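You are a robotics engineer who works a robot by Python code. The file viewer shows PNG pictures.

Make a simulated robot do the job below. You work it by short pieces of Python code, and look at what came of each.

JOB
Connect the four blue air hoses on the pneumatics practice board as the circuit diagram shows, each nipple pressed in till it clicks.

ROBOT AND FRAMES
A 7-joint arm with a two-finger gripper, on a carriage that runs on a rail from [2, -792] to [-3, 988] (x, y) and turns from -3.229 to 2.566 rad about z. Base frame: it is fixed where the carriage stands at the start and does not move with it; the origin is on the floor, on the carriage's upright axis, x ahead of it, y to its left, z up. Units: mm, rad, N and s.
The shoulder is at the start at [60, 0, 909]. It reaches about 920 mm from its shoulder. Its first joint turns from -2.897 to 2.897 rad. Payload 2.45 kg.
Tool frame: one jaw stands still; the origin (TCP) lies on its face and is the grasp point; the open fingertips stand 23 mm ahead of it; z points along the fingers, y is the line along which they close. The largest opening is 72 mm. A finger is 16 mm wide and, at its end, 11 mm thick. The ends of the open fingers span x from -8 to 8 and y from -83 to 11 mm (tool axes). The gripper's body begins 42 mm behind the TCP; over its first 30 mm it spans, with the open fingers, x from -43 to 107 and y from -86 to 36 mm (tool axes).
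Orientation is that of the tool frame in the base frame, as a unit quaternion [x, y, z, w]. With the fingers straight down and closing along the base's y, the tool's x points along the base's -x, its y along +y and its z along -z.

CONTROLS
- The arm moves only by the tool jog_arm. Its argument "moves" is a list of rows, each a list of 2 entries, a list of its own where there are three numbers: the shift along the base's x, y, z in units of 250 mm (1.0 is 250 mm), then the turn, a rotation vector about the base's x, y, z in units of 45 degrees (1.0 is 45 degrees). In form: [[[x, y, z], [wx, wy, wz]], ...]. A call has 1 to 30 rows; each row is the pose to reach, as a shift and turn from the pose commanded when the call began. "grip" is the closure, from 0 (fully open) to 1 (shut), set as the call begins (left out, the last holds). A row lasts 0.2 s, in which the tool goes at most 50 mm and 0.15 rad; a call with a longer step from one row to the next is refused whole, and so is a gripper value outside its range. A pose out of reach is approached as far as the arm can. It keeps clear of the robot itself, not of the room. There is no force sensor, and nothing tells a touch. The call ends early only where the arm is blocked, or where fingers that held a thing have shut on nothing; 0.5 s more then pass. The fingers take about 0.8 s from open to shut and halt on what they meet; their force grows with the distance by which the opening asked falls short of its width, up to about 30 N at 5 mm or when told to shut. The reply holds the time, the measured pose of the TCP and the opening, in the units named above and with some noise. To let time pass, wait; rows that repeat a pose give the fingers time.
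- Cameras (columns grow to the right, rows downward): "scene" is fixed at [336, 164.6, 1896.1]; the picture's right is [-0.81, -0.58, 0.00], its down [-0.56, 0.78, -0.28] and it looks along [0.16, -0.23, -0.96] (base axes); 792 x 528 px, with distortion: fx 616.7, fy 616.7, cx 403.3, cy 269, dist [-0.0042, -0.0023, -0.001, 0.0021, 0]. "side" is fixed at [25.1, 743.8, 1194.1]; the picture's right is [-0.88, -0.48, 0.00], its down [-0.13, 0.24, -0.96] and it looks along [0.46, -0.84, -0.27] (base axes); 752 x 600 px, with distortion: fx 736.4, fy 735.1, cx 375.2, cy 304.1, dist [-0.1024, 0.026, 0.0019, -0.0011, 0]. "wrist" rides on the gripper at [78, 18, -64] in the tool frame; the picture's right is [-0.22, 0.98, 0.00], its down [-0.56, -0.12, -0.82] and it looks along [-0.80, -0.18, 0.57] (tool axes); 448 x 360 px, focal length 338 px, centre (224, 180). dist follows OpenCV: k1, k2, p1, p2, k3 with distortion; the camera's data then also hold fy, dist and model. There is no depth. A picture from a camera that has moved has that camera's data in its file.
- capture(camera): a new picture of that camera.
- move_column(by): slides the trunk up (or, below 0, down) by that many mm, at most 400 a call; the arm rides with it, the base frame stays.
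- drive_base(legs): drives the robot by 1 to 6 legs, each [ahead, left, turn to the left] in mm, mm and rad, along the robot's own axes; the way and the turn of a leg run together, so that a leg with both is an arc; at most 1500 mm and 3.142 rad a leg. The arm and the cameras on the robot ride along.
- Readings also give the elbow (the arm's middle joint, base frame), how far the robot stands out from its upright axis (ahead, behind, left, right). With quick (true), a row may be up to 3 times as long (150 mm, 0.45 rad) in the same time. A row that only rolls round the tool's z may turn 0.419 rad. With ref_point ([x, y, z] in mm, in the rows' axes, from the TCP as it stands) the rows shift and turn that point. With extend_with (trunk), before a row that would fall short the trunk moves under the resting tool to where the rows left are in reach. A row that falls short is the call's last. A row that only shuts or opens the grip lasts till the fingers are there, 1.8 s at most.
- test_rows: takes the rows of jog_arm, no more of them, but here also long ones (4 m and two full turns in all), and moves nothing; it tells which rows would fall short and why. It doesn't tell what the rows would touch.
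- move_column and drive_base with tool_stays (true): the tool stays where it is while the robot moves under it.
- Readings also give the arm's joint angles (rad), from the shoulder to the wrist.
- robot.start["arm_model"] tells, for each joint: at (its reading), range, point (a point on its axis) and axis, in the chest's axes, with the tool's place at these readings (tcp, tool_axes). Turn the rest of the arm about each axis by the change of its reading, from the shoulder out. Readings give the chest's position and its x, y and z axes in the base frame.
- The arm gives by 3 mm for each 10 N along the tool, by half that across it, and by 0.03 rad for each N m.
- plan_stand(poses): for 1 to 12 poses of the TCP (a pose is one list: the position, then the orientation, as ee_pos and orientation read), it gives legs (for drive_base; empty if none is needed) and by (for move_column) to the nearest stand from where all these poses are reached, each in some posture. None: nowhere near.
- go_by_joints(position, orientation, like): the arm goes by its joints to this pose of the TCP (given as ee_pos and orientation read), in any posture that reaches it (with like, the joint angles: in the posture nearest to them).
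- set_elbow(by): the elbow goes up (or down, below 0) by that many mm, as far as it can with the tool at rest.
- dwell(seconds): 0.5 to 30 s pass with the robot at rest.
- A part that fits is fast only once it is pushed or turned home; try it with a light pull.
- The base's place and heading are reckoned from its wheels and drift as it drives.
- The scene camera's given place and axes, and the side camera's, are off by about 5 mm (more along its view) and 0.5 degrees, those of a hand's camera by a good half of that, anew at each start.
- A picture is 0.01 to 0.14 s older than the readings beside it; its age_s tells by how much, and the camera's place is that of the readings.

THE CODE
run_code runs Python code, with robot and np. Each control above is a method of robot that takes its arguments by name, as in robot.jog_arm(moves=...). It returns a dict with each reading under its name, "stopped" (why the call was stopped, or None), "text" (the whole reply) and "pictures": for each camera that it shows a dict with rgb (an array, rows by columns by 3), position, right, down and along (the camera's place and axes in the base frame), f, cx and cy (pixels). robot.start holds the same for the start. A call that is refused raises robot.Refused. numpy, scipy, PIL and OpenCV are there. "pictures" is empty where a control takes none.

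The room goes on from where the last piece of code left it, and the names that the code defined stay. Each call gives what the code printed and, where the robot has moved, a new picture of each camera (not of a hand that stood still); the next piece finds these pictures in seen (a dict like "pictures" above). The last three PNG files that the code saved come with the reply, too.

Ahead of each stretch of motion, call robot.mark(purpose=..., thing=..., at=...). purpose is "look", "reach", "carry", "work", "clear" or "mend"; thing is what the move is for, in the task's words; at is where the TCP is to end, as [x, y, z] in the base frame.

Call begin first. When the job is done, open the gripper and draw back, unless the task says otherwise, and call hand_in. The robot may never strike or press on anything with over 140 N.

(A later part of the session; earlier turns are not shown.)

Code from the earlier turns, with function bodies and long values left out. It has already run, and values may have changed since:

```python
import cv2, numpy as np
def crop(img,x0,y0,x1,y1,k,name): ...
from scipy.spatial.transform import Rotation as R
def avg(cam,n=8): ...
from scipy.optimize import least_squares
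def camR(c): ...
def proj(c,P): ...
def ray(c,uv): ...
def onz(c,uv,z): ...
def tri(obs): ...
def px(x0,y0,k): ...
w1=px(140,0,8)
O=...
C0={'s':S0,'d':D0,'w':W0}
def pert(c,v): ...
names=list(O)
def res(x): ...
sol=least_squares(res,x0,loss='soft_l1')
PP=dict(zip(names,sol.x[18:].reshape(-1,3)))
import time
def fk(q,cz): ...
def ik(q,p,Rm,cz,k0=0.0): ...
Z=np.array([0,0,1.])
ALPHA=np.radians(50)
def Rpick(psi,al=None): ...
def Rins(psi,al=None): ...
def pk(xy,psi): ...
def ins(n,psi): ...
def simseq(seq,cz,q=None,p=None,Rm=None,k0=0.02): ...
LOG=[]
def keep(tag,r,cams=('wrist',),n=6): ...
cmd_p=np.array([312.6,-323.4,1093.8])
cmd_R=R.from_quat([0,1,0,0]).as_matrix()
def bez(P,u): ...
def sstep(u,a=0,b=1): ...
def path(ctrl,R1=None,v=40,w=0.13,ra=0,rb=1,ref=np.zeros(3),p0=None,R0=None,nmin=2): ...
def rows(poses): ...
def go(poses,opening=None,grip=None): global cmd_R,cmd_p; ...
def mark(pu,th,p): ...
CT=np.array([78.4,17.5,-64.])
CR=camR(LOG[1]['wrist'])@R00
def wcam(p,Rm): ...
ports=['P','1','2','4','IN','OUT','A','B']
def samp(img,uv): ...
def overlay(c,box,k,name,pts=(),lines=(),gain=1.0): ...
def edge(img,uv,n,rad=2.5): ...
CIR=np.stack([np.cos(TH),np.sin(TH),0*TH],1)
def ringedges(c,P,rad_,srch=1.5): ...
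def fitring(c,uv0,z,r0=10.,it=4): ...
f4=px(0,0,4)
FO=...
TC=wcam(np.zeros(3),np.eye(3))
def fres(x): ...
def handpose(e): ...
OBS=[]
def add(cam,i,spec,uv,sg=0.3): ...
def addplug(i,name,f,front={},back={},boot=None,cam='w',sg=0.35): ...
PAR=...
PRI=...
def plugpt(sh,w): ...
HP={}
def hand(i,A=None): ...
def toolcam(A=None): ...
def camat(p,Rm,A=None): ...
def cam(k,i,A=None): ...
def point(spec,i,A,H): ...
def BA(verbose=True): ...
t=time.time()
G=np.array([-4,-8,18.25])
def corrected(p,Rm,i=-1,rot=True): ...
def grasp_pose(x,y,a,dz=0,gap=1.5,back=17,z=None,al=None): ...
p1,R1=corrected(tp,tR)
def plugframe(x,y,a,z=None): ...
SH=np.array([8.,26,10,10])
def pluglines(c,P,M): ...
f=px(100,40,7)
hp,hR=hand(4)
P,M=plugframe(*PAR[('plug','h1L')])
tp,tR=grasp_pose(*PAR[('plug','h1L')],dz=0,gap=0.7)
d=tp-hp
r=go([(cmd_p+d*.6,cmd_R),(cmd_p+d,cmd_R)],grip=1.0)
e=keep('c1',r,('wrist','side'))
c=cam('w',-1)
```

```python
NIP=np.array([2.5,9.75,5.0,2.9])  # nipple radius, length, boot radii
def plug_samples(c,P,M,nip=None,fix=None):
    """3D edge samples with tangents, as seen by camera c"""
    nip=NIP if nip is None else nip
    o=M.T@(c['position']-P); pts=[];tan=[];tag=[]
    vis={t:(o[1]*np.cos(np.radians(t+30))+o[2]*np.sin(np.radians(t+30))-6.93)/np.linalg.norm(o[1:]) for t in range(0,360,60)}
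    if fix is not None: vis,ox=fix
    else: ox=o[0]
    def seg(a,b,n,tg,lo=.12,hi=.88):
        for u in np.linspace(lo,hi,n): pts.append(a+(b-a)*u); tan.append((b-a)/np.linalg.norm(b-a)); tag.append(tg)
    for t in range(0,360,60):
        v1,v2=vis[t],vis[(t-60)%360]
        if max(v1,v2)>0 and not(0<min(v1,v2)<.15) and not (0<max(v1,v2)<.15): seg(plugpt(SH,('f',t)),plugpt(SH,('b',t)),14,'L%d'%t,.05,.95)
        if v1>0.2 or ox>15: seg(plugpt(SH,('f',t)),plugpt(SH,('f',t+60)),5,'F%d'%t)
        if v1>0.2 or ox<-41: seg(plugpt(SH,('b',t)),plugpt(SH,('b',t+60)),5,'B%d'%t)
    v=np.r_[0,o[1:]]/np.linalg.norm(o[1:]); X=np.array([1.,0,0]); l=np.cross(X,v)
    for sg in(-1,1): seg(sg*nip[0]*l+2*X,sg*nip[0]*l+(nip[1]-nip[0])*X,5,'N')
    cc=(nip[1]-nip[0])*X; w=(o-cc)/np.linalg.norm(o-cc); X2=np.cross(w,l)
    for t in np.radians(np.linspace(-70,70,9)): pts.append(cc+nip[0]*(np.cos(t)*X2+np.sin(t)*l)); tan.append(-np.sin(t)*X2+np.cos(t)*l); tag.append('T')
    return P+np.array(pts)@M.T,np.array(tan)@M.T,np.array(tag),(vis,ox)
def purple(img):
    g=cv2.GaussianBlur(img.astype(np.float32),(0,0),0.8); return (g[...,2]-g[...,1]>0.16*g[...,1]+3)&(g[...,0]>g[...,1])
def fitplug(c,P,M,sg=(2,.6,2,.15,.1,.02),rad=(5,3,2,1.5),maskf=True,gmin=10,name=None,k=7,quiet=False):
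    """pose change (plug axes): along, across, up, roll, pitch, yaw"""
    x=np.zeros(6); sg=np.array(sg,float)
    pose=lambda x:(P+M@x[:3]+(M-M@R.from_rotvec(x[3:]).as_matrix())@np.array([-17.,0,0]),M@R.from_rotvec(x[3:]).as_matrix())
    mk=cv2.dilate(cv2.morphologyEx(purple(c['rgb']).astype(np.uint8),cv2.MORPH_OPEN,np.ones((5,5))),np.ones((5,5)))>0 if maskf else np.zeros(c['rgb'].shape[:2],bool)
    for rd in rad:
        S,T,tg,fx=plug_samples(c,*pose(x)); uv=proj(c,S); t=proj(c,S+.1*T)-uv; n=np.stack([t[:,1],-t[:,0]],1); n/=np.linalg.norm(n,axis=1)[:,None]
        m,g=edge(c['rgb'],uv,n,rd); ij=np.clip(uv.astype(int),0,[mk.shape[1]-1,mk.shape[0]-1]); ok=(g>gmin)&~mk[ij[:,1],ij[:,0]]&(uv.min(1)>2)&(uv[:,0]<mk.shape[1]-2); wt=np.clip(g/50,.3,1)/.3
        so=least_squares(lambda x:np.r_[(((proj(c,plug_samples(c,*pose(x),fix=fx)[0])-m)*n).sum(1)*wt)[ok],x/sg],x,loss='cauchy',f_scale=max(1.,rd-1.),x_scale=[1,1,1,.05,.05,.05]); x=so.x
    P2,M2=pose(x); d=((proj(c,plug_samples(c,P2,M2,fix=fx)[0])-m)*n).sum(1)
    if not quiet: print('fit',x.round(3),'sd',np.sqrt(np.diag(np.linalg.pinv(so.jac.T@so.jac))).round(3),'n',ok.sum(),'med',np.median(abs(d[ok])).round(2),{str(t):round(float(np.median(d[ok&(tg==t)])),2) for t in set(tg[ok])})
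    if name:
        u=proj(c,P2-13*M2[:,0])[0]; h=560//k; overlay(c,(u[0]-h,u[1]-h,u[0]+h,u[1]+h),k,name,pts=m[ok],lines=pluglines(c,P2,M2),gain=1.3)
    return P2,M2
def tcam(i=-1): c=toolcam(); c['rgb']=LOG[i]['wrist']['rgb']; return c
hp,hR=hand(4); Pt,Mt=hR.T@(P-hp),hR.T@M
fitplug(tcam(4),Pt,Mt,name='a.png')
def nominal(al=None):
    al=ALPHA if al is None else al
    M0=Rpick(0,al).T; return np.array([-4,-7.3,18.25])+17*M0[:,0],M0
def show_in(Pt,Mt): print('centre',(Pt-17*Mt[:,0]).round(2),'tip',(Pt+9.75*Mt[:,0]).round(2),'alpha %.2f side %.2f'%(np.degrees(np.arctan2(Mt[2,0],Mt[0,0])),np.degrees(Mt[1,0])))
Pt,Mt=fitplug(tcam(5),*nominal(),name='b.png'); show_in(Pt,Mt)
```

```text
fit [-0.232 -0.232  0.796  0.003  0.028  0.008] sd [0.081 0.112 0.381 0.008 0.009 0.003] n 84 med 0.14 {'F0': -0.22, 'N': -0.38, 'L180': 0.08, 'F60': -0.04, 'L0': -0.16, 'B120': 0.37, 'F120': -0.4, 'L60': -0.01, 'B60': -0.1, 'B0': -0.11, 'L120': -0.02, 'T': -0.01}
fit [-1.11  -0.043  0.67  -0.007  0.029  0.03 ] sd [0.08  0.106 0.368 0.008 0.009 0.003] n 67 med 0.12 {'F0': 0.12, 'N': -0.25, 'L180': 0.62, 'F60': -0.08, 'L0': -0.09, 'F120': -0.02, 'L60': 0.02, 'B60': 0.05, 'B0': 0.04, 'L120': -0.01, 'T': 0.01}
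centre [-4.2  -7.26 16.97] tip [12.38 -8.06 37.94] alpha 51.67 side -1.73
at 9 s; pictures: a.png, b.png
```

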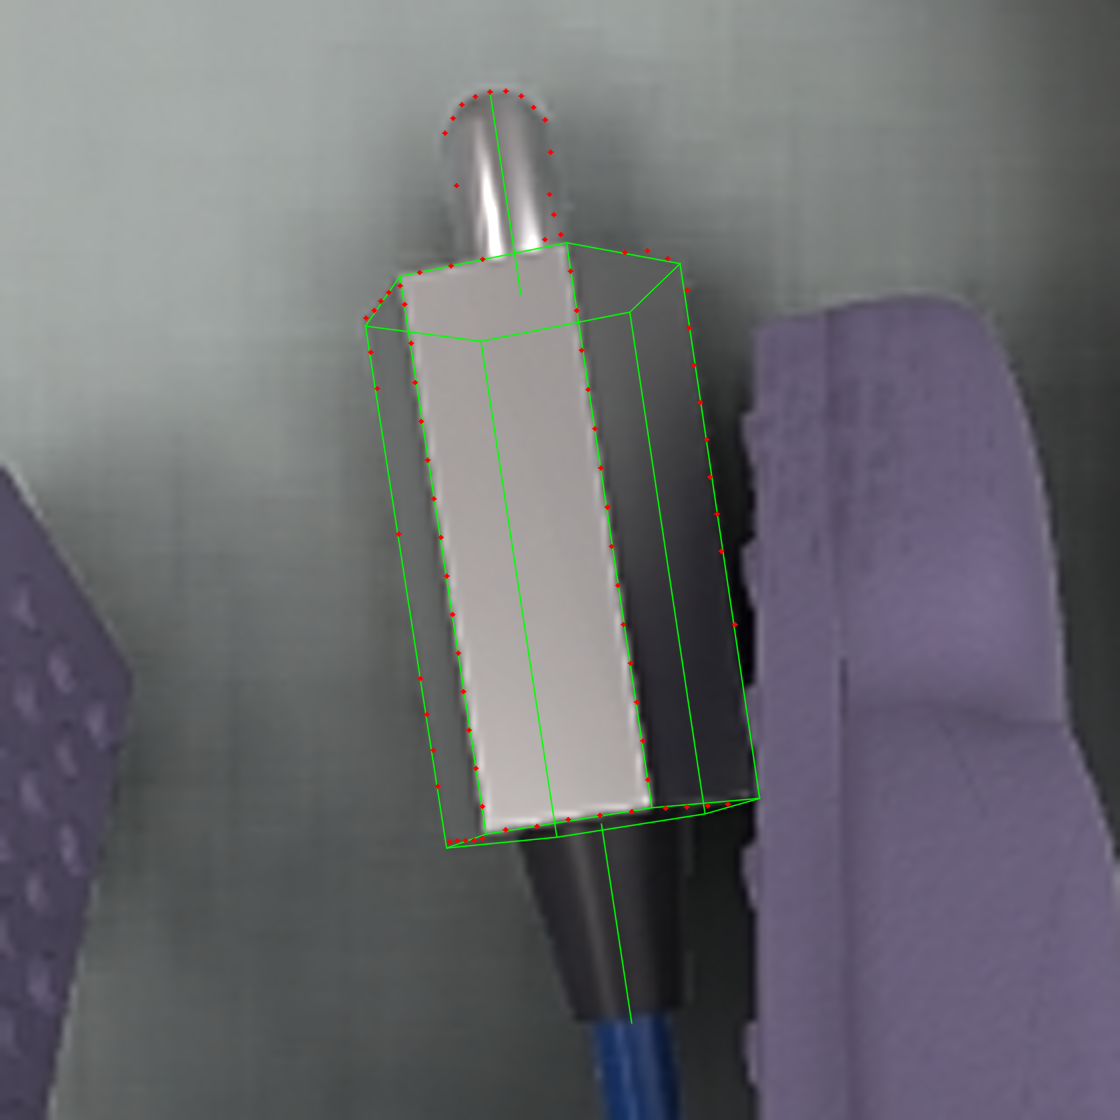

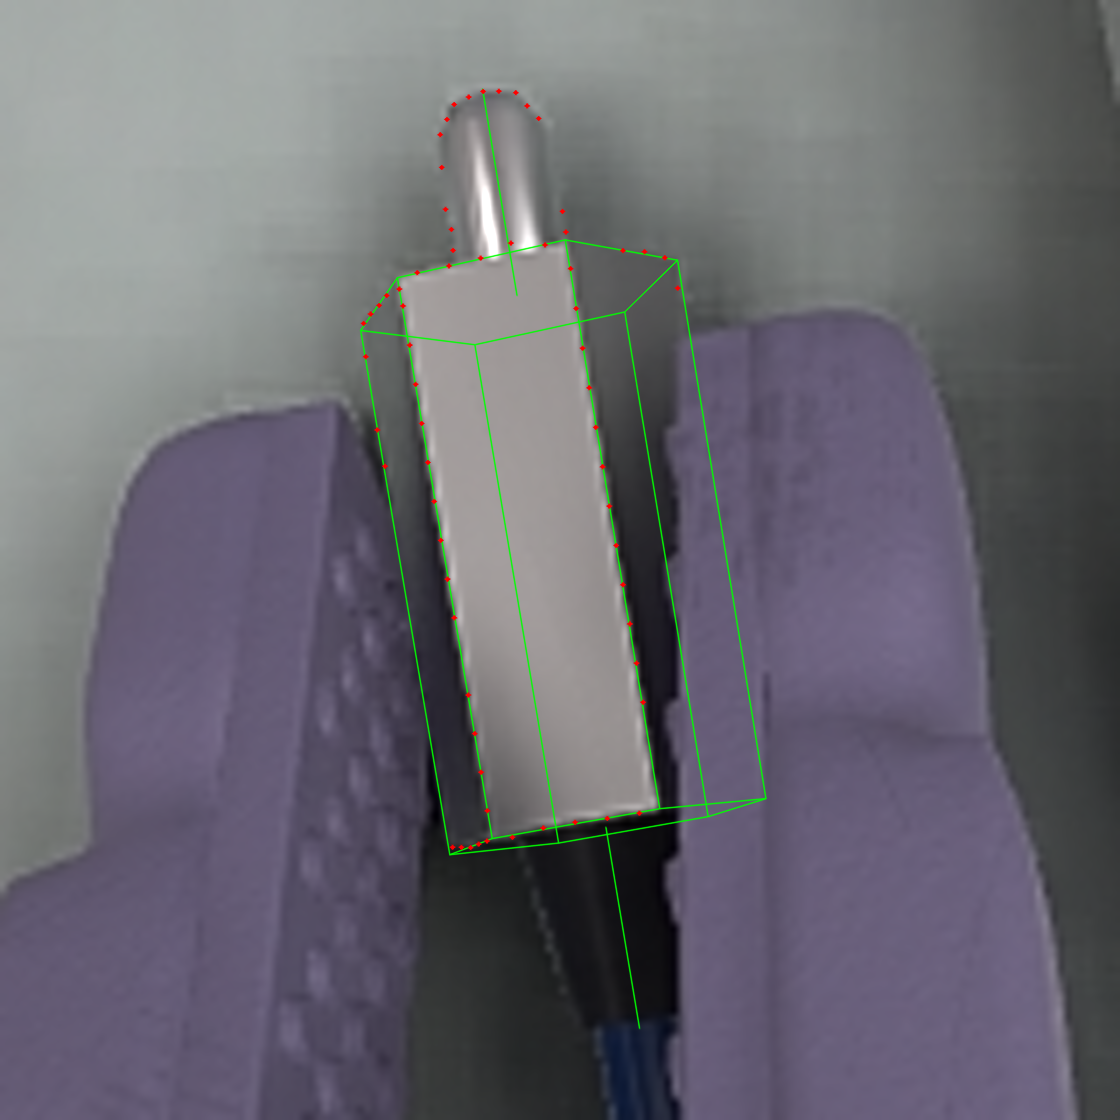

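```python
for L_ in [9.3,9.5]:
    NIP[1]=L_; hp,hR=hand(4); fitplug(tcam(4),hR.T@(P-hp),hR.T@M)
def port(k): return PAR[('pt',k)].copy()
def ins_R(psi,Mt):
    Rm=Rins(psi); a=Rm@Mt[:,0]; ax=np.cross(a,-Z); return R.from_rotvec(ax/np.linalg.norm(ax)*np.arctan2(np.linalg.norm(ax),-a[2])).as_matrix()@Rm
def hv(psi): return np.array([np.cos(np.radians(psi)),np.sin(np.radians(psi)),0])
# rough hand shape for clearance checks
def box(lo,hi,n=4):
    return np.array(np.meshgrid(*[np.linspace(a,b,max(2,int((b-a)/7)+2)) for a,b in zip(lo,hi)])).reshape(3,-1).T
def handpts(w):
    D={'fix':np.r_[box((-8,0,0),(8,11,23)),box((-9,0,-42),(9,14,0))],'mov':np.r_[box((-8,-w-11,0),(8,-w,23)),box((-9,-w-14,-42),(9,-w,0))],'body':box((-22,-75,-76),(22,25,-42)),'motor':box((-43,-25,-84),(-20,12,-47)),'cam':CT+box((-14,-14,-26),(14,14,0))@CR}
    D['wrist']=np.concatenate([CIR*r_+[0,0,z] for r_,z in [(36,-76),(36,-95),(35,-115),(40,-140),(55,-165),(58,-190),(50,-220)]])
    return D
BOX={'table':((318,-450,700),(900,340,819.9)),'board':((545,-392,800),(758,271,835.5)),'valve':((574,-24,800),(696,87,875.7)),'supply':((614,157,800),(687,231,875.7)),'throttle':((677,-209,800),(740,-92,871.3)),'cyl':((574,-326,800),(634,-145,879.3)),'knob':((709,-158,800),(724,-143,881)),'lever':((665,57,800),(683,75,913)),'rod':((592,-362,840),(616,-326,868))}
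def clear(poses,w,top=5,skip=()):
    D=handpts(w); out={}
    for j,(p,Rm) in enumerate(poses):
        for a,Q in D.items():
            W=p+Q@Rm.T
            for b,(lo,hi) in BOX.items():
                if b in skip: continue
                dd=np.maximum(np.array(lo)-W,W-np.array(hi)); d=(np.linalg.norm(np.clip(dd,0,None),axis=1)+np.minimum(dd.max(1),0)).min()
                if d<out.get((a,b),(1e9,))[0]: out[(a,b)]=(round(float(d),1),j)
            d=np.hypot(np.clip((762+(np.clip(W[:,2],864,1155)-864)*.266-W[:,0])*.966,0,None),np.clip(abs(W[:,1]+60)-212,0,None)).min()
            if d<out.get((a,'card'),(1e9,))[0]: out[(a,'card')]=(round(float(d),1),j)
    print('clearance',sorted(out.items(),key=lambda t:t[1][0])[:top]); return min(v[0] for v in out.values())
Pt,Mt=fitplug(tcam(5),*nominal()); show_in(Pt,Mt)
tip=Pt+NIP[1]*Mt[:,0]; psi=-25; R1=ins_R(psi,Mt); t0=cmd_p+cmd_R@tip
goal=port('4')-30*hv(psi)+20*Z
pl=path([t0+[0,-15,150],goal+[-45,45,110],goal],R1,ref=tip,ra=0.08,rb=0.85,v=35,w=0.12)
print(len(pl)); clear(pl[1:],15); clear([(port('4')-R1@Pt,R1)],24)
t_=robot.test_rows(moves=rows(pl))['text']; print(t_)
assert 'every row' in t_
mark('carry','first blue air hose, nipple to valve port 4',pl[-1][0])
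r=go(pl); e=keep('a1',r,('wrist','side','scene'))
c=cam('w',-1); overlay(c,(90,0,310,170),7,'a.png',lines=[proj(c,port('4')+10.2*CIR)])
```

```text
fit [-0.017 -0.183  0.461 -0.001 -0.007  0.   ] sd [0.084 0.118 0.413 0.008 0.01  0.004] n 84 med 0.16 {'F0': 0.4, 'N': -0.18, 'L180': 0.17, 'F60': 0.1, 'L0': 0.03, 'B120': 0.41, 'F120': 0.26, 'L60': 0.05, 'B60': -0.24, 'B0': 0.15, 'L120': -0.05, 'T': -0.18}
fit [-0.101 -0.183  0.536  0.001  0.007  0.004] sd [0.08  0.109 0.377 0.007 0.009 0.003] n 84 med 0.11 {'F0': 0.18, 'N': -0.29, 'L180': 0.11, 'F60': 0.03, 'L0': -0.08, 'B120': 0.39, 'F120': -0.05, 'L60': 0.05, 'B60': -0.2, 'B0': 0.13, 'L120': -0.04, 'T': -0.1}
fit [-0.973  0.008  0.374 -0.009  0.007  0.026] sd [0.078 0.103 0.35  0.008 0.008 0.003] n 67 med 0.11 {'F0': 0.33, 'N': -0.31, 'L180': 0.6, 'F60': 0.01, 'L0': -0.01, 'F120': 0.25, 'L60': 0.06, 'B60': -0.07, 'B0': 0.06, 'L120': -0.02, 'T': -0.03}
centre [-4.34 -7.31 17.26] tip [12.69 -8.   37.88] alpha 50.44 side -1.49
20
clearance [(('fix', 'lever'), (30.5, 18)), (('fix', 'board'), (31.0, 0)), (('mov', 'valve'), (34.0, 18)), (('fix', 'valve'), (34.6, 18)), (('mov', 'table'), (44.4, 0))]
clearance [(('mov', 'valve'), (4.2, 0)), (('fix', 'valve'), (5.1, 0)), (('cam', 'valve'), (11.8, 0)), (('fix', 'lever'), (28.2, 0)), (('body', 'lever'), (30.2, 0))]
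every row is in reach
a1 6 stop None t 13.6 p [635.9  25.1 932.3] p-cmd [ 0.46  0.63 -0.85] rot [-0.0017 -0.0019 -0.0006] w 14.5 q [-0.03   0.293  0.157  1.562 -0.826  0.892  0.7  ] chest [  0.7  -0.6 748. ]
   cam in tool [ 77.22  17.55 -63.42] [-0.7992 -0.1778  0.5743]
at 14 s; pictures: scene, wrist, side, a.png
```

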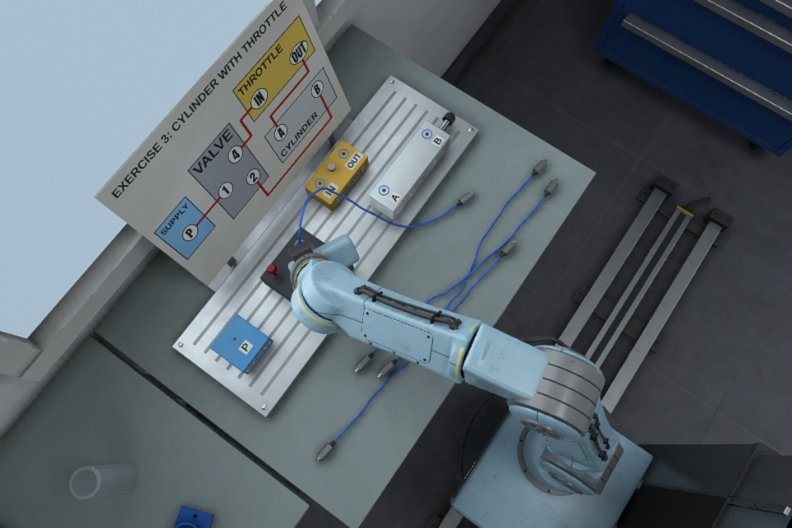

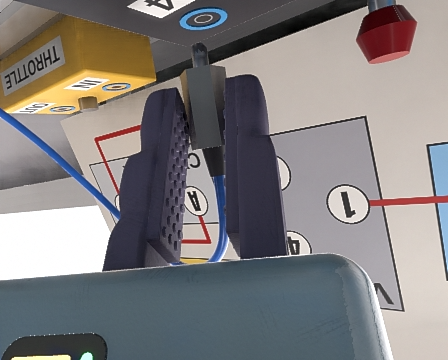

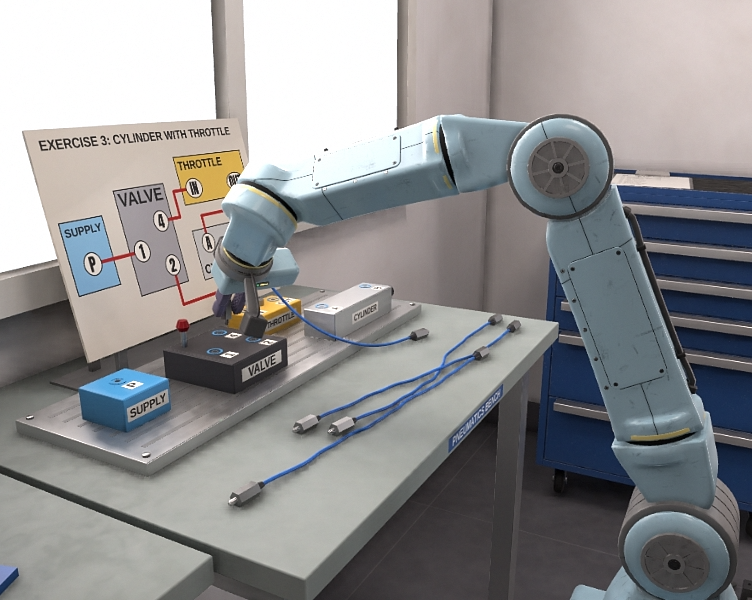

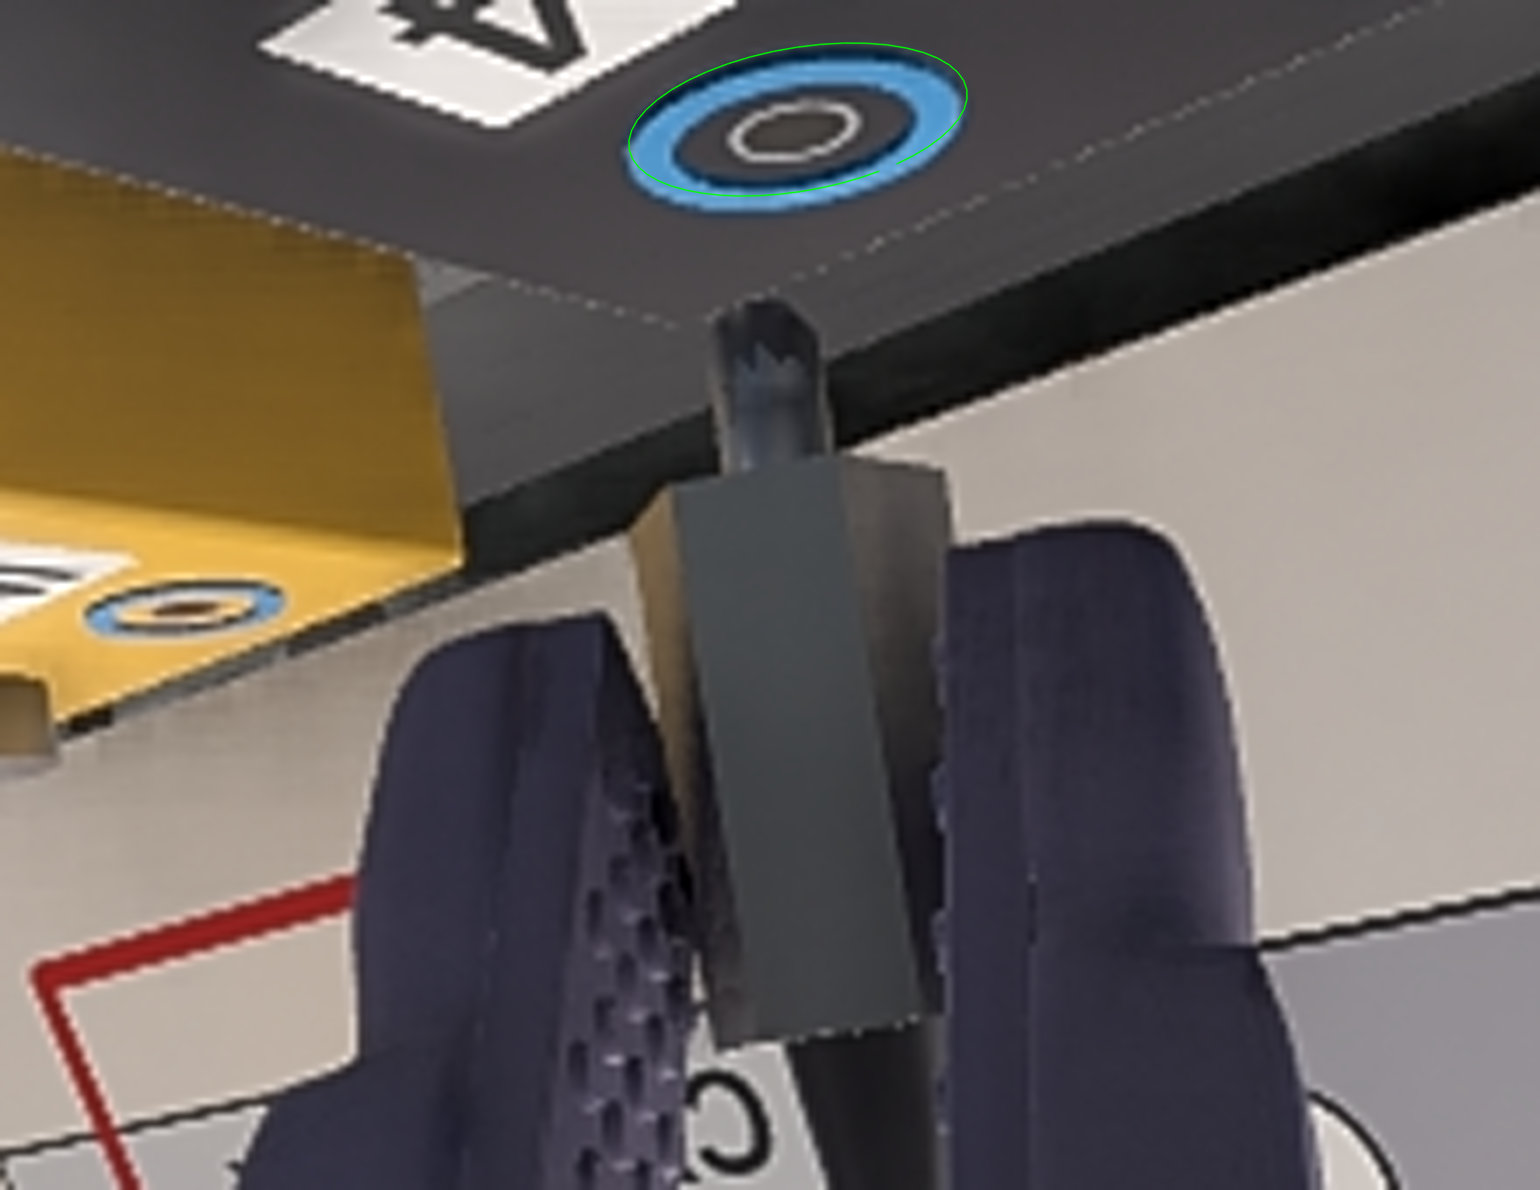

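```python
def ringfit(c,Pw,r0=10.2,rad=(4,2.5,1.5,1.5),mode='blue',name=None,mask=None,fixr=False,ri=7.2):
    """fit the blue ring (outer and inner edge); free: shift across the view and scale"""
    im=c['rgb'].astype(np.float32); b=np.clip(im[...,2]-im[...,0],0,None) if mode=='blue' else im[...,2]
    B=np.repeat(b[...,None],3,2); d=Pw-c['position']; D=np.linalg.norm(d); d/=D; l=np.cross(Z,d); l/=np.linalg.norm(l); u=np.cross(d,l)
    C=np.r_[r0*CIR,ri*CIR]; x=np.zeros(4); sgn=np.r_[np.ones(48),-np.ones(48)]
    mod=lambda x:proj(c,Pw+x[0]*l+x[1]*u+x[2]*d+C)
    for rd in rad:
        uv=mod(x); U=uv.reshape(2,48,2); t=(np.roll(U,-1,1)-np.roll(U,1,1)).reshape(-1,2); n=np.stack([t[:,1],-t[:,0]],1); n/=np.linalg.norm(n,axis=1)[:,None]
        n*=(np.sign(((uv-uv.mean(0))*n).sum(1))*sgn)[:,None]
        tt=np.arange(-rd-.5,rd+.51,.25); pr=samp(B,uv[:,None]+tt[None,:,None]*n[:,None])[...,0]; g=pr[:,:-4]-pr[:,4:]; tt=tt[2:-2]; i=g.argmax(1); gm=g.max(1)
        w=np.clip(g-.5*gm[:,None],0,None)*(abs(tt[None]-tt[i][:,None])<=1.3)+1e-9; m=uv+n*((w*tt).sum(1)/w.sum(1))[:,None]
        ok=(gm>0.35*np.median(gm))&(i>0)&(i<len(tt)-1)&(uv.min(1)>1.5)
        if mask is not None: ok&=~mask(uv)
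        so=least_squares(lambda x:np.r_[(((mod(x)-m)*n).sum(1)+x[3])[ok]/.25,x[2]/(0.01 if fixr else 10)],x,loss='soft_l1'); x=so.x
    Q=Pw+x[0]*l+x[1]*u+x[2]*d; cc=proj(c,Q)[0]
    print('ring',x.round(2),'dist',round(D,1),'n',ok.sum(),'rms',(np.std(so.fun)*.25).round(2),'uv',cc.round(2))
    if name: overlay(c,(cc[0]-50,cc[1]-30,cc[0]+50,cc[1]+50),12,name,pts=m[ok],lines=[mod(x)[:48],mod(x)[48:]])
    return cc,Q
for k in '124': ringfit(cam('w',2),port(k),mode='b')
c=cam('w',6)
ringfit(c,port('4'))
uv,Q=ringfit(c,port('4'),mode='b',name='a.png'); add('w',6,('pt','4'),uv,.15)
uv,Q=ringfit(c,port('IN')); add('w',6,('pt','IN'),uv,.2)
add('w',6,('pt','redc'),px(90,0,7)(40,975),.5)
BA(False)
Pt,Mt=fitplug(tcam(6),*nominal(),name='b.png'); show_in(Pt,Mt)
hp,hR=hand(6); print('tip',hp+hR@(Pt+9.5*Mt[:,0]),'axis',hR@Mt[:,0],'cmd-act',cmd_p-hp)
c=cam('d',6); overlay(c,(170,270,300,370),10,'c.png',lines=pluglines(c,hp+hR@Pt,hR@Mt))
```

```text
ring [ 0.02 -0.02 -1.15 -0.25] dist 261.7 n 96 rms 0.12 uv [410.67 108.  ]
ring [-0.08 -0.   -2.1  -0.24] dist 260.6 n 96 rms 0.13 uv [357.39 189.01]
ring [ 0.03  0.   -2.04 -0.14] dist 291.7 n 96 rms 0.11 uv [431.03 206.35]
ring [-0.3   0.67  0.88  0.25] dist 157.0 n 96 rms 0.21 uv [203.68  19.66]
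ring [-0.34  0.78 -0.14 -0.17] dist 157.0 n 96 rms 0.16 uv [203.63  19.97]
ring [-0.49  1.09 14.27 -0.34] dist 263.3 n 52 rms 0.26 uv [116.59  87.4 ]
cost 119.75653113972527 279
he [-2.1696 -2.4429 -1.5361 -0.0029 -0.0003 -0.0022] sd [0.3  0.2  0.49 0.  ]
shape [ 7.97 25.98  9.95  8.8 ] sd [0.04 0.06 0.1  0.29]
zp [827.11] sd [0.52]
fin [  7.6    0.77  22.98 -31.07] sd [0.11 0.11 0.44 0.45]
('pt', 'P') [661.19 194.33 876.37] sd [0.53 0.53 0.59]
('pt', '1') [628.31  61.39 876.32] sd [0.42 0.41 0.55]
('pt', '2') [614.46  -0.79 876.24] sd [0.4  0.41 0.55]
('pt', '4') [672.52  -0.7  876.33] sd [0.46 0.43 0.55]
('pt', 'IN') [ 716.69 -114.55  872.07] sd [0.51 0.53 0.62]
('pt', 'OUT') [ 716.52 -186.55  872.03] sd [0.56 0.55 0.63]
('pt', 'A') [ 611.93 -167.58  879.93] sd [0.46 0.47 0.57]
('pt', 'B') [ 611.88 -303.81  880.  ] sd [0.53 0.52 0.58]
('h', 6) [ 0.0674  0.1352 -0.4442  0.0001  0.      0.0001] sd [0.49 0.45 0.45 0.  ]
out ('w', 3, ('plug', 'h1L', 'tip')) [0.2 4. ]
out ('d', 3, ('fin', 1, 0, 1)) [3.1 0.8]
fit [-0.787  0.171 -0.347  0.001 -0.01   0.01 ] sd [0.071 0.076 0.298 0.007 0.009 0.004] n 77 med 0.17 {'F0': -0.13, 'N': 0.84, 'L180': 0.25, 'F60': -0.03, 'L0': -0.02, 'F120': 0.09, 'L60': 0.09, 'B60': 0.15, 'B0': -0.17, 'L120': -0.12, 'T': 0.15}
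centre [-4.77 -7.47 17.87] tip [12.63 -7.73 38.19] alpha 49.42 side -0.57
tip [647.16781286  12.61563312 894.77976704] axis [-0.00779557  0.02166267 -0.99973494] cmd-act [-1.30183504 -0.45375558  0.97392935]
at 14 s; pictures: a.png, b.png, c.png
```

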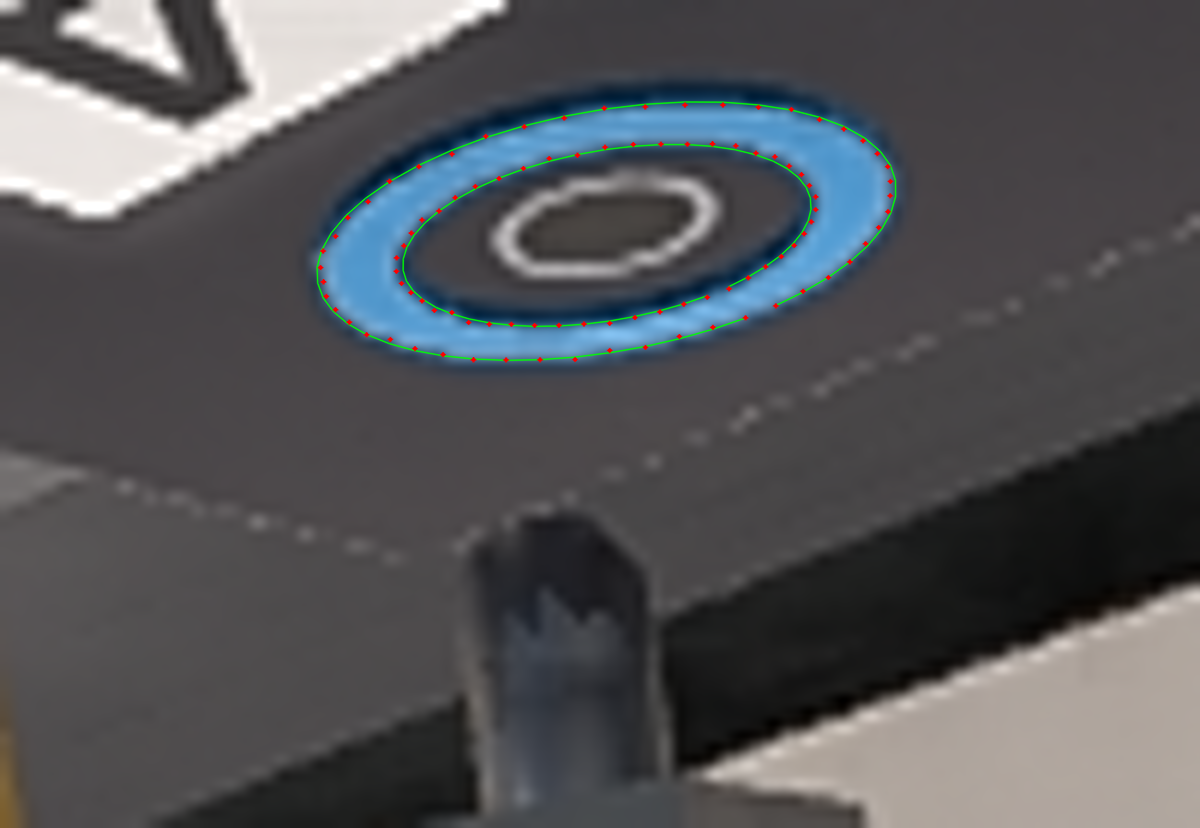

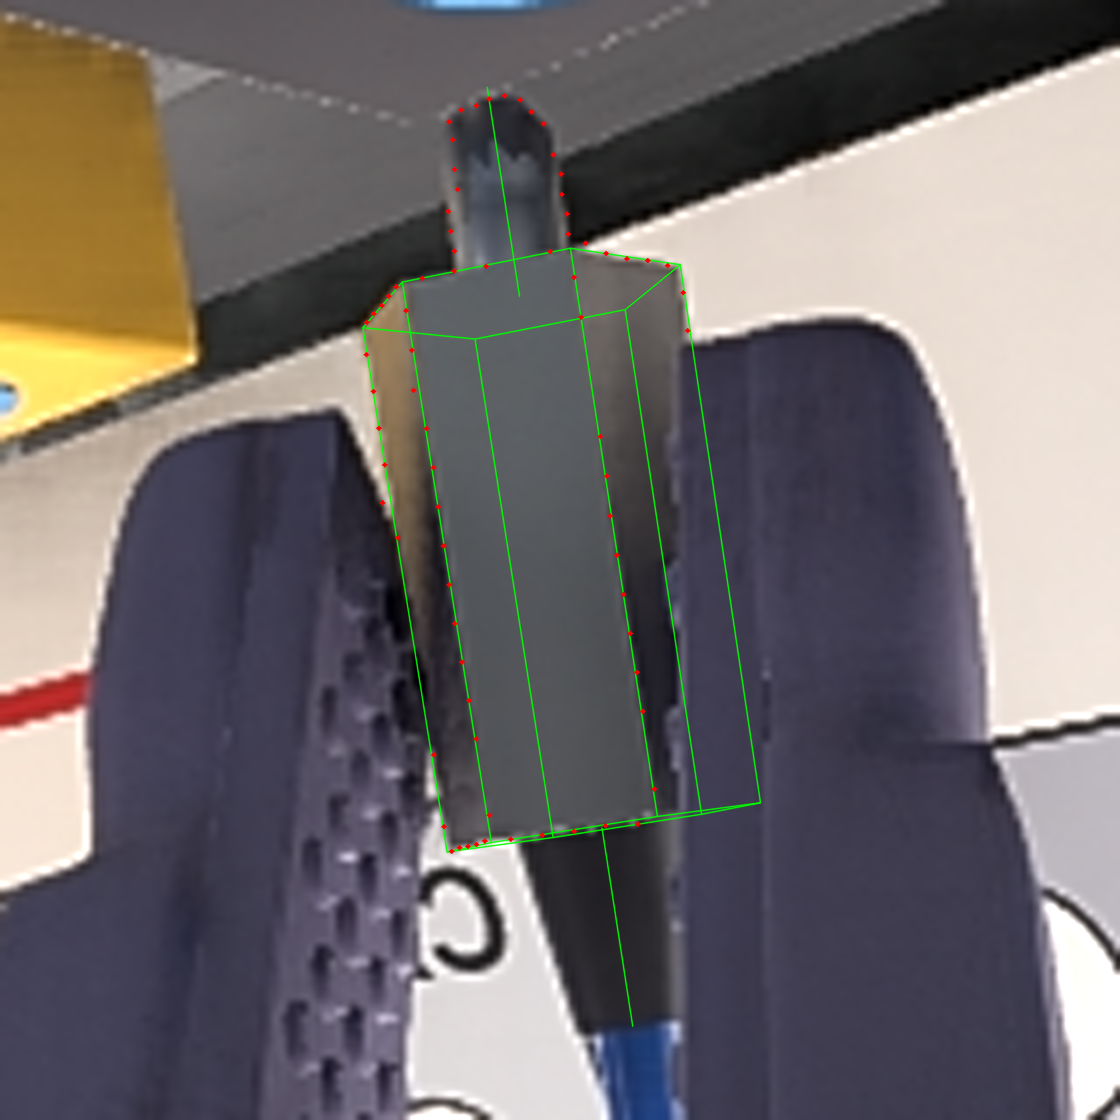

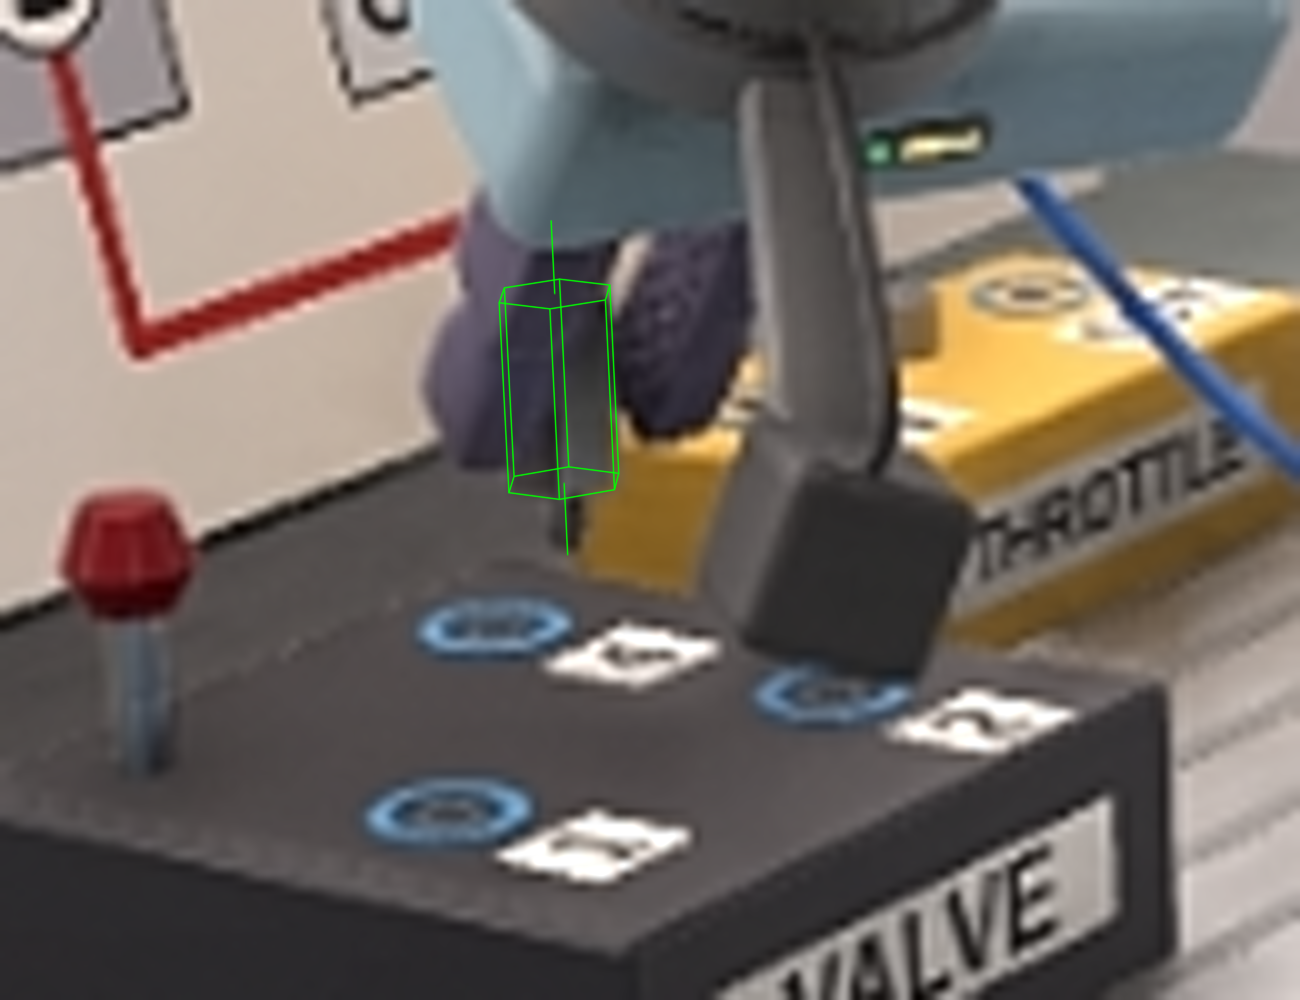

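```python
NIP[0]=2.7
add('d',6,('tool','led'),px(170,270,10)(880,152))
Pt,Mt=fitplug(tcam(6),*nominal(),sg=(2,.6,2,.15,.02,.02)); show_in(Pt,Mt)
tip=Pt+9.5*Mt[:,0]; tR=ins_R(psi,Mt); p1,R1=corrected(port('4')+2.5*Z-tR@tip,tR)
mark('carry','first blue air hose, nipple to valve port 4',p1)
r=go(path([p1+[0,0,13],p1],R1,v=14)); e=keep('b1',r,('wrist','side'))
def measure(k,mode='b',refit=True,i=-1,init=None,sg=(2,.6,2,.15,.02,.02)):
    global Pt,Mt,tip
    if i<0: i+=len(LOG)
    if refit: Pt,Mt=fitplug(tcam(i),*(init or nominal()),sg=sg); show_in(Pt,Mt)
    tip=Pt+9.5*Mt[:,0]; hp,hR=hand(i); c=cam('w',i)
    hull=cv2.convexHull(proj(c,hp+(Pt+np.concatenate([CIR[:,[2,0,1]]*3.6+[a,0,0] for a in(0,10)])@Mt.T)@hR.T).astype(np.float32))
    hull2=cv2.convexHull(proj(c,hp+(Pt+np.concatenate([CIR[:,[2,0,1]]*8.6+[a,0,0] for a in(-26,.6)])@Mt.T)@hR.T).astype(np.float32))
    mask=lambda uv:np.array([max(cv2.pointPolygonTest(h,(float(a),float(b)),False) for h in(hull,hull2))>=0 for a,b in uv])
    T=hp+hR@tip; print('tip',T.round(2),'axis',(hR@Mt[:,0]).round(3),'port-tip by pose',(port(k)-T).round(2))
    uv,Q=ringfit(c,port(k),mode=mode,mask=mask); print('port-tip by ring',(Q-T).round(2))
    uv2,Q2=ringfit(c,port(k),mode=mode,mask=mask,fixr=True); print('port-tip by ray',(Q2-T).round(2))
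    overlay(c,(130,0,280,165),7,'a.png',lines=[proj(c,Q+10.2*CIR),proj(c,Q+7.2*CIR)]+pluglines(c,hp+hR@Pt,hR@Mt),gain=1.3)
    if 'side' in LOG[i]:
        c=cam('d',i); u=proj(c,port(k))[0]; overlay(c,(u[0]-35,u[1]-45,u[0]+35,u[1]+15),14,'b.png',lines=[proj(c,port(k)+10.2*CIR)]+pluglines(c,hp+hR@Pt,hR@Mt),gain=1.3)
    return uv2,Q-T,Q2-T
uv,d1,d2_=measure('4')
```

```text
fit [-0.79   0.173 -0.356  0.002 -0.007  0.012] sd [0.069 0.074 0.285 0.007 0.008 0.003] n 73 med 0.17 {'F0': -0.17, 'N': 0.06, 'L180': 0.18, 'F60': -0.03, 'L0': -0.07, 'F120': 0.06, 'L60': 0.04, 'B60': 0.22, 'B0': -0.18, 'L120': -0.09, 'T': 0.19}
centre [-4.78 -7.47 17.87] tip [12.55 -7.79 38.24] alpha 49.60 side -0.68
b1 7 stop None t 14.7 p [661.7  13.5 915.1] p-cmd [ 1.17  1.56 -1.81] rot [ 0.0045 -0.0018  0.0002] w 14.5 q [-0.017  0.358  0.141  1.522 -0.834  0.85   0.703] chest [  0.7  -0.6 748. ]
   cam in tool [ 77.62  15.67 -66.14] [-0.7991 -0.1767  0.5747]
fit [-0.736  0.18  -0.48  -0.001 -0.017  0.009] sd [0.064 0.068 0.267 0.006 0.009 0.003] n 75 med 0.14 {'F0': -0.02, 'N': 0.11, 'L180': 0.32, 'F60': 0.09, 'L0': 0.06, 'B120': -0.56, 'F120': -0.02, 'L60': 0.07, 'B60': 0.14, 'B0': -0.09, 'L120': -0.12, 'T': 0.21}
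centre [-4.84 -7.48 17.99] tip [12.7  -7.73 38.19] alpha 49.02 side -0.53
tip [672.01  -0.47 878.6 ] axis [-0.009  0.013 -1.   ] port-tip by pose [ 0.52 -0.23 -2.27]
ring [-0.7   0.38 -0.77 -0.29] dist 124.9 n 81 rms 0.19 uv [195.26  37.96]
port-tip by ring [-0.38 -0.45 -1.66]
ring [-0.7   0.38 -0.   -0.26] dist 124.9 n 81 rms 0.22 uv [195.26  37.94]
port-tip by ray [ 0.21 -0.87 -1.91]
at 15 s; pictures: scene, wrist, side, a.png, b.png
```

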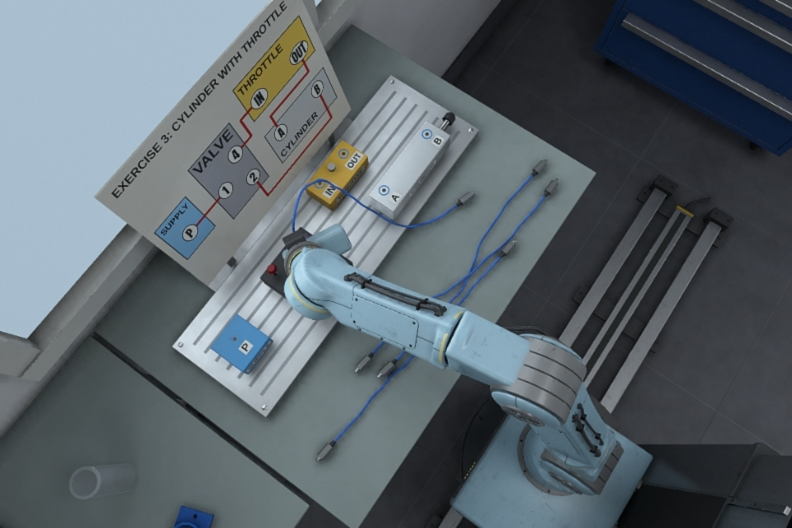

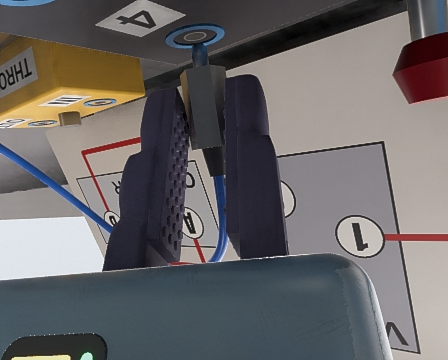

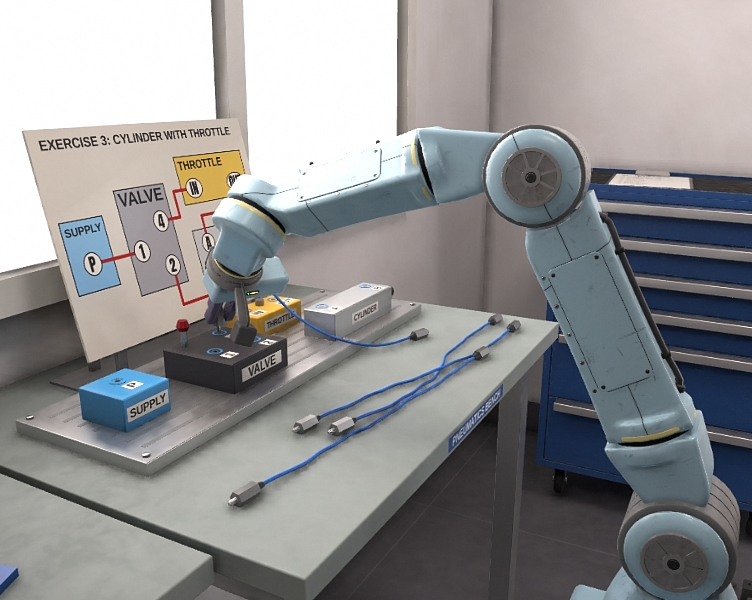

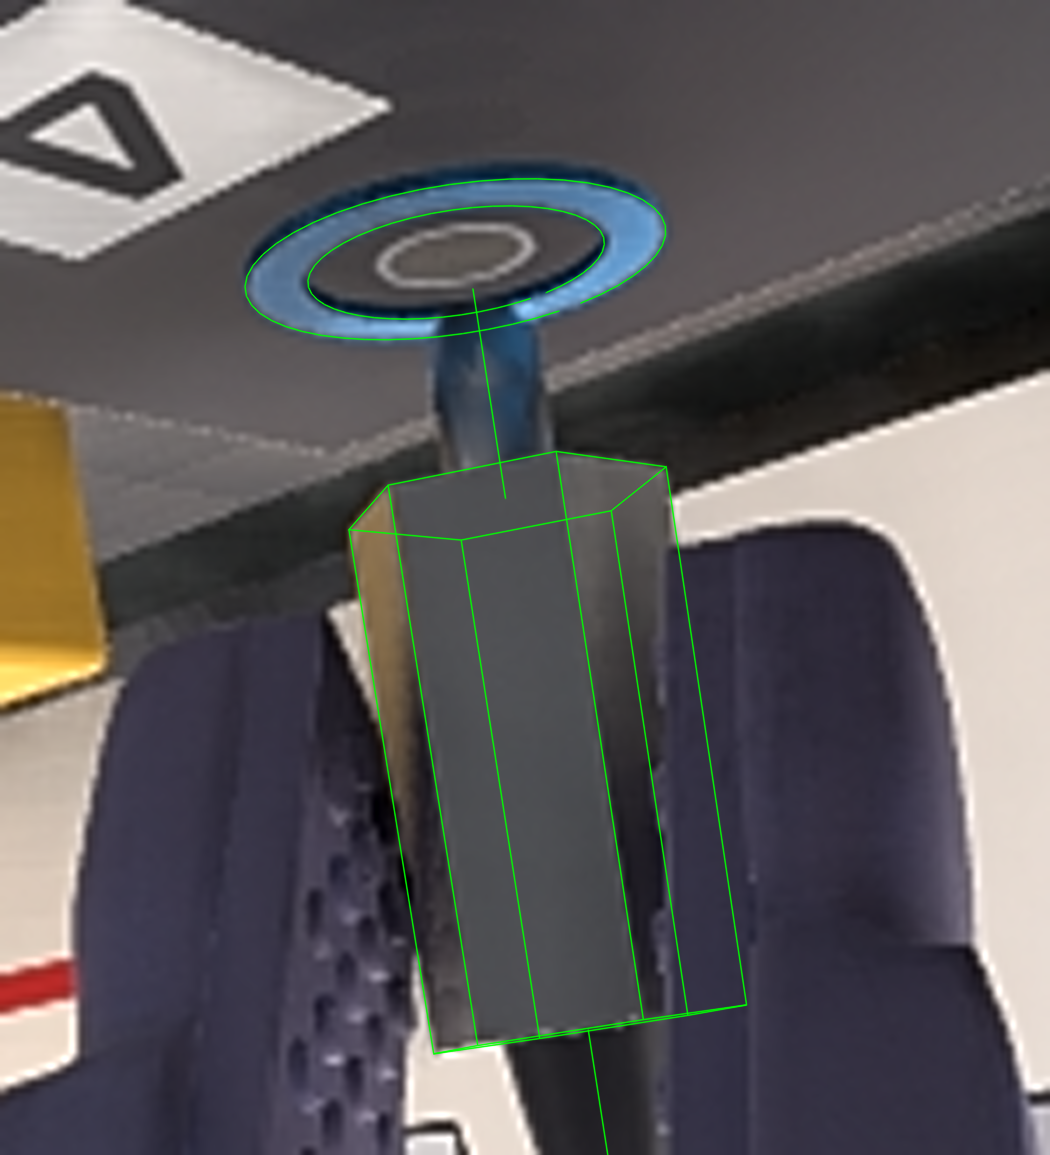

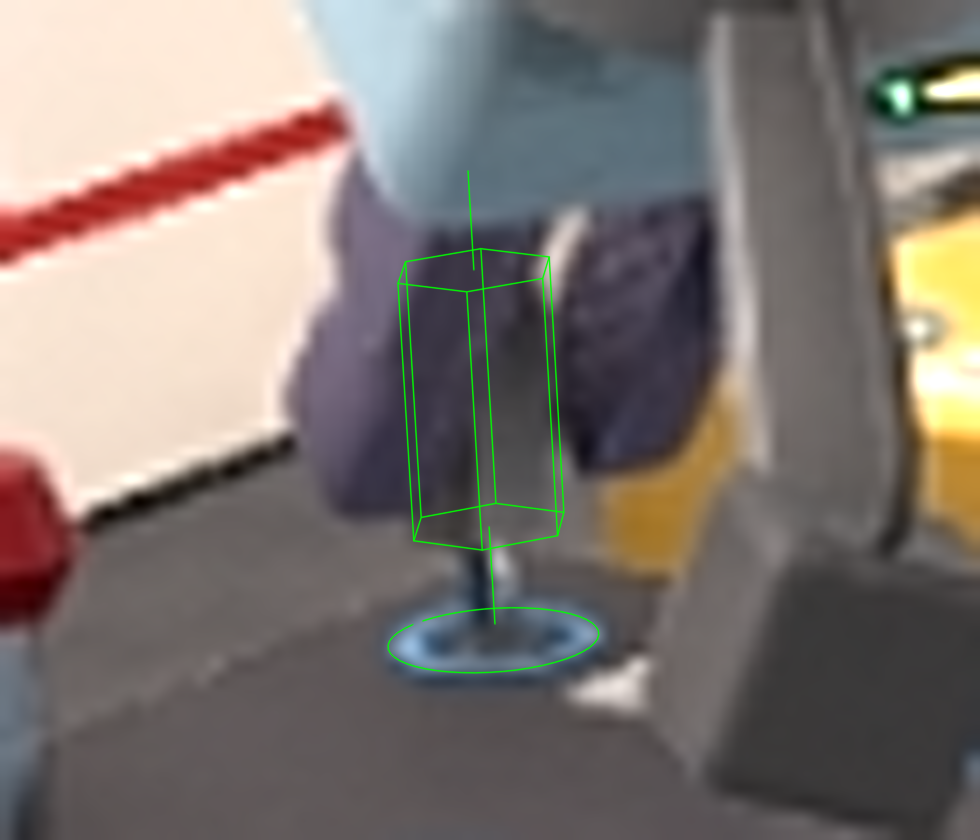

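```python
add('w',7,('pt','4'),uv,.15)
def press(d,psi,over=3.0):
    p=cmd_p.copy(); lat=np.r_[d[:2],0]; z=d[2]
    return [(p+lat+Z*(z*.7),cmd_R),(p+lat+Z*(z-2.5),cmd_R),(p+lat+Z*(z-6),cmd_R),(p+lat+Z*(z-10),cmd_R),(p+lat+Z*(z-10.5-over)+.3*over*hv(psi),cmd_R)]
d=(d1+d2_)/2; pl=press(d,psi); home=cmd_p+d-10.5*Z
mark('work','press the nipple into valve port 4',pl[-1][0])
r=go(pl); e=keep('p1',r,('wrist','side'))
_=measure('4',init=(Pt,Mt),sg=(2,.6,1,.15,.05,.02))
```

```text
p1 8 stop None t 15.9 p [660.2  11.8 907.9] p-cmd [-1.06  0.9   6.28] rot [-0.0001 -0.0137 -0.0005] w 14.5 q [-0.002  0.36   0.164  1.555 -0.876  0.815  0.766] chest [ -1.7   0.5 749.1]
   cam in tool [ 78.72  17.69 -63.72] [-0.7995 -0.176   0.5742]
fit [-0.029 -0.077  0.241  0.001 -0.011 -0.011] sd [0.064 0.074 0.256 0.008 0.012 0.004] n 64 med 0.14 {'F0': 0.17, 'N': 0.14, 'L180': -0.15, 'F60': 0.07, 'L0': 0.02, 'B120': -0.72, 'F120': -0.25, 'L60': 0.05, 'B60': 0.11, 'B0': -0.03, 'L120': -0.05, 'T': -1.01}
centre [-4.68 -7.4  17.81] tip [13.08 -7.35 37.82] alpha 48.41 side 0.12
tip [670.7   -0.18 870.34] axis [-0.001  0.023 -1.   ] port-tip by pose [ 1.82 -0.52  5.99]
ring [-0.61  0.01 -0.65 -0.31] dist 123.2 n 52 rms 0.22 uv [201.78  61.63]
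port-tip by ring [ 0.96 -0.66  6.16]
ring [-0.61  0.   -0.   -0.29] dist 123.2 n 51 rms 0.23 uv [201.8   61.62]
port-tip by ray [ 1.47 -1.01  5.99]
at 16 s; pictures: scene, wrist, side, a.png, b.png
```

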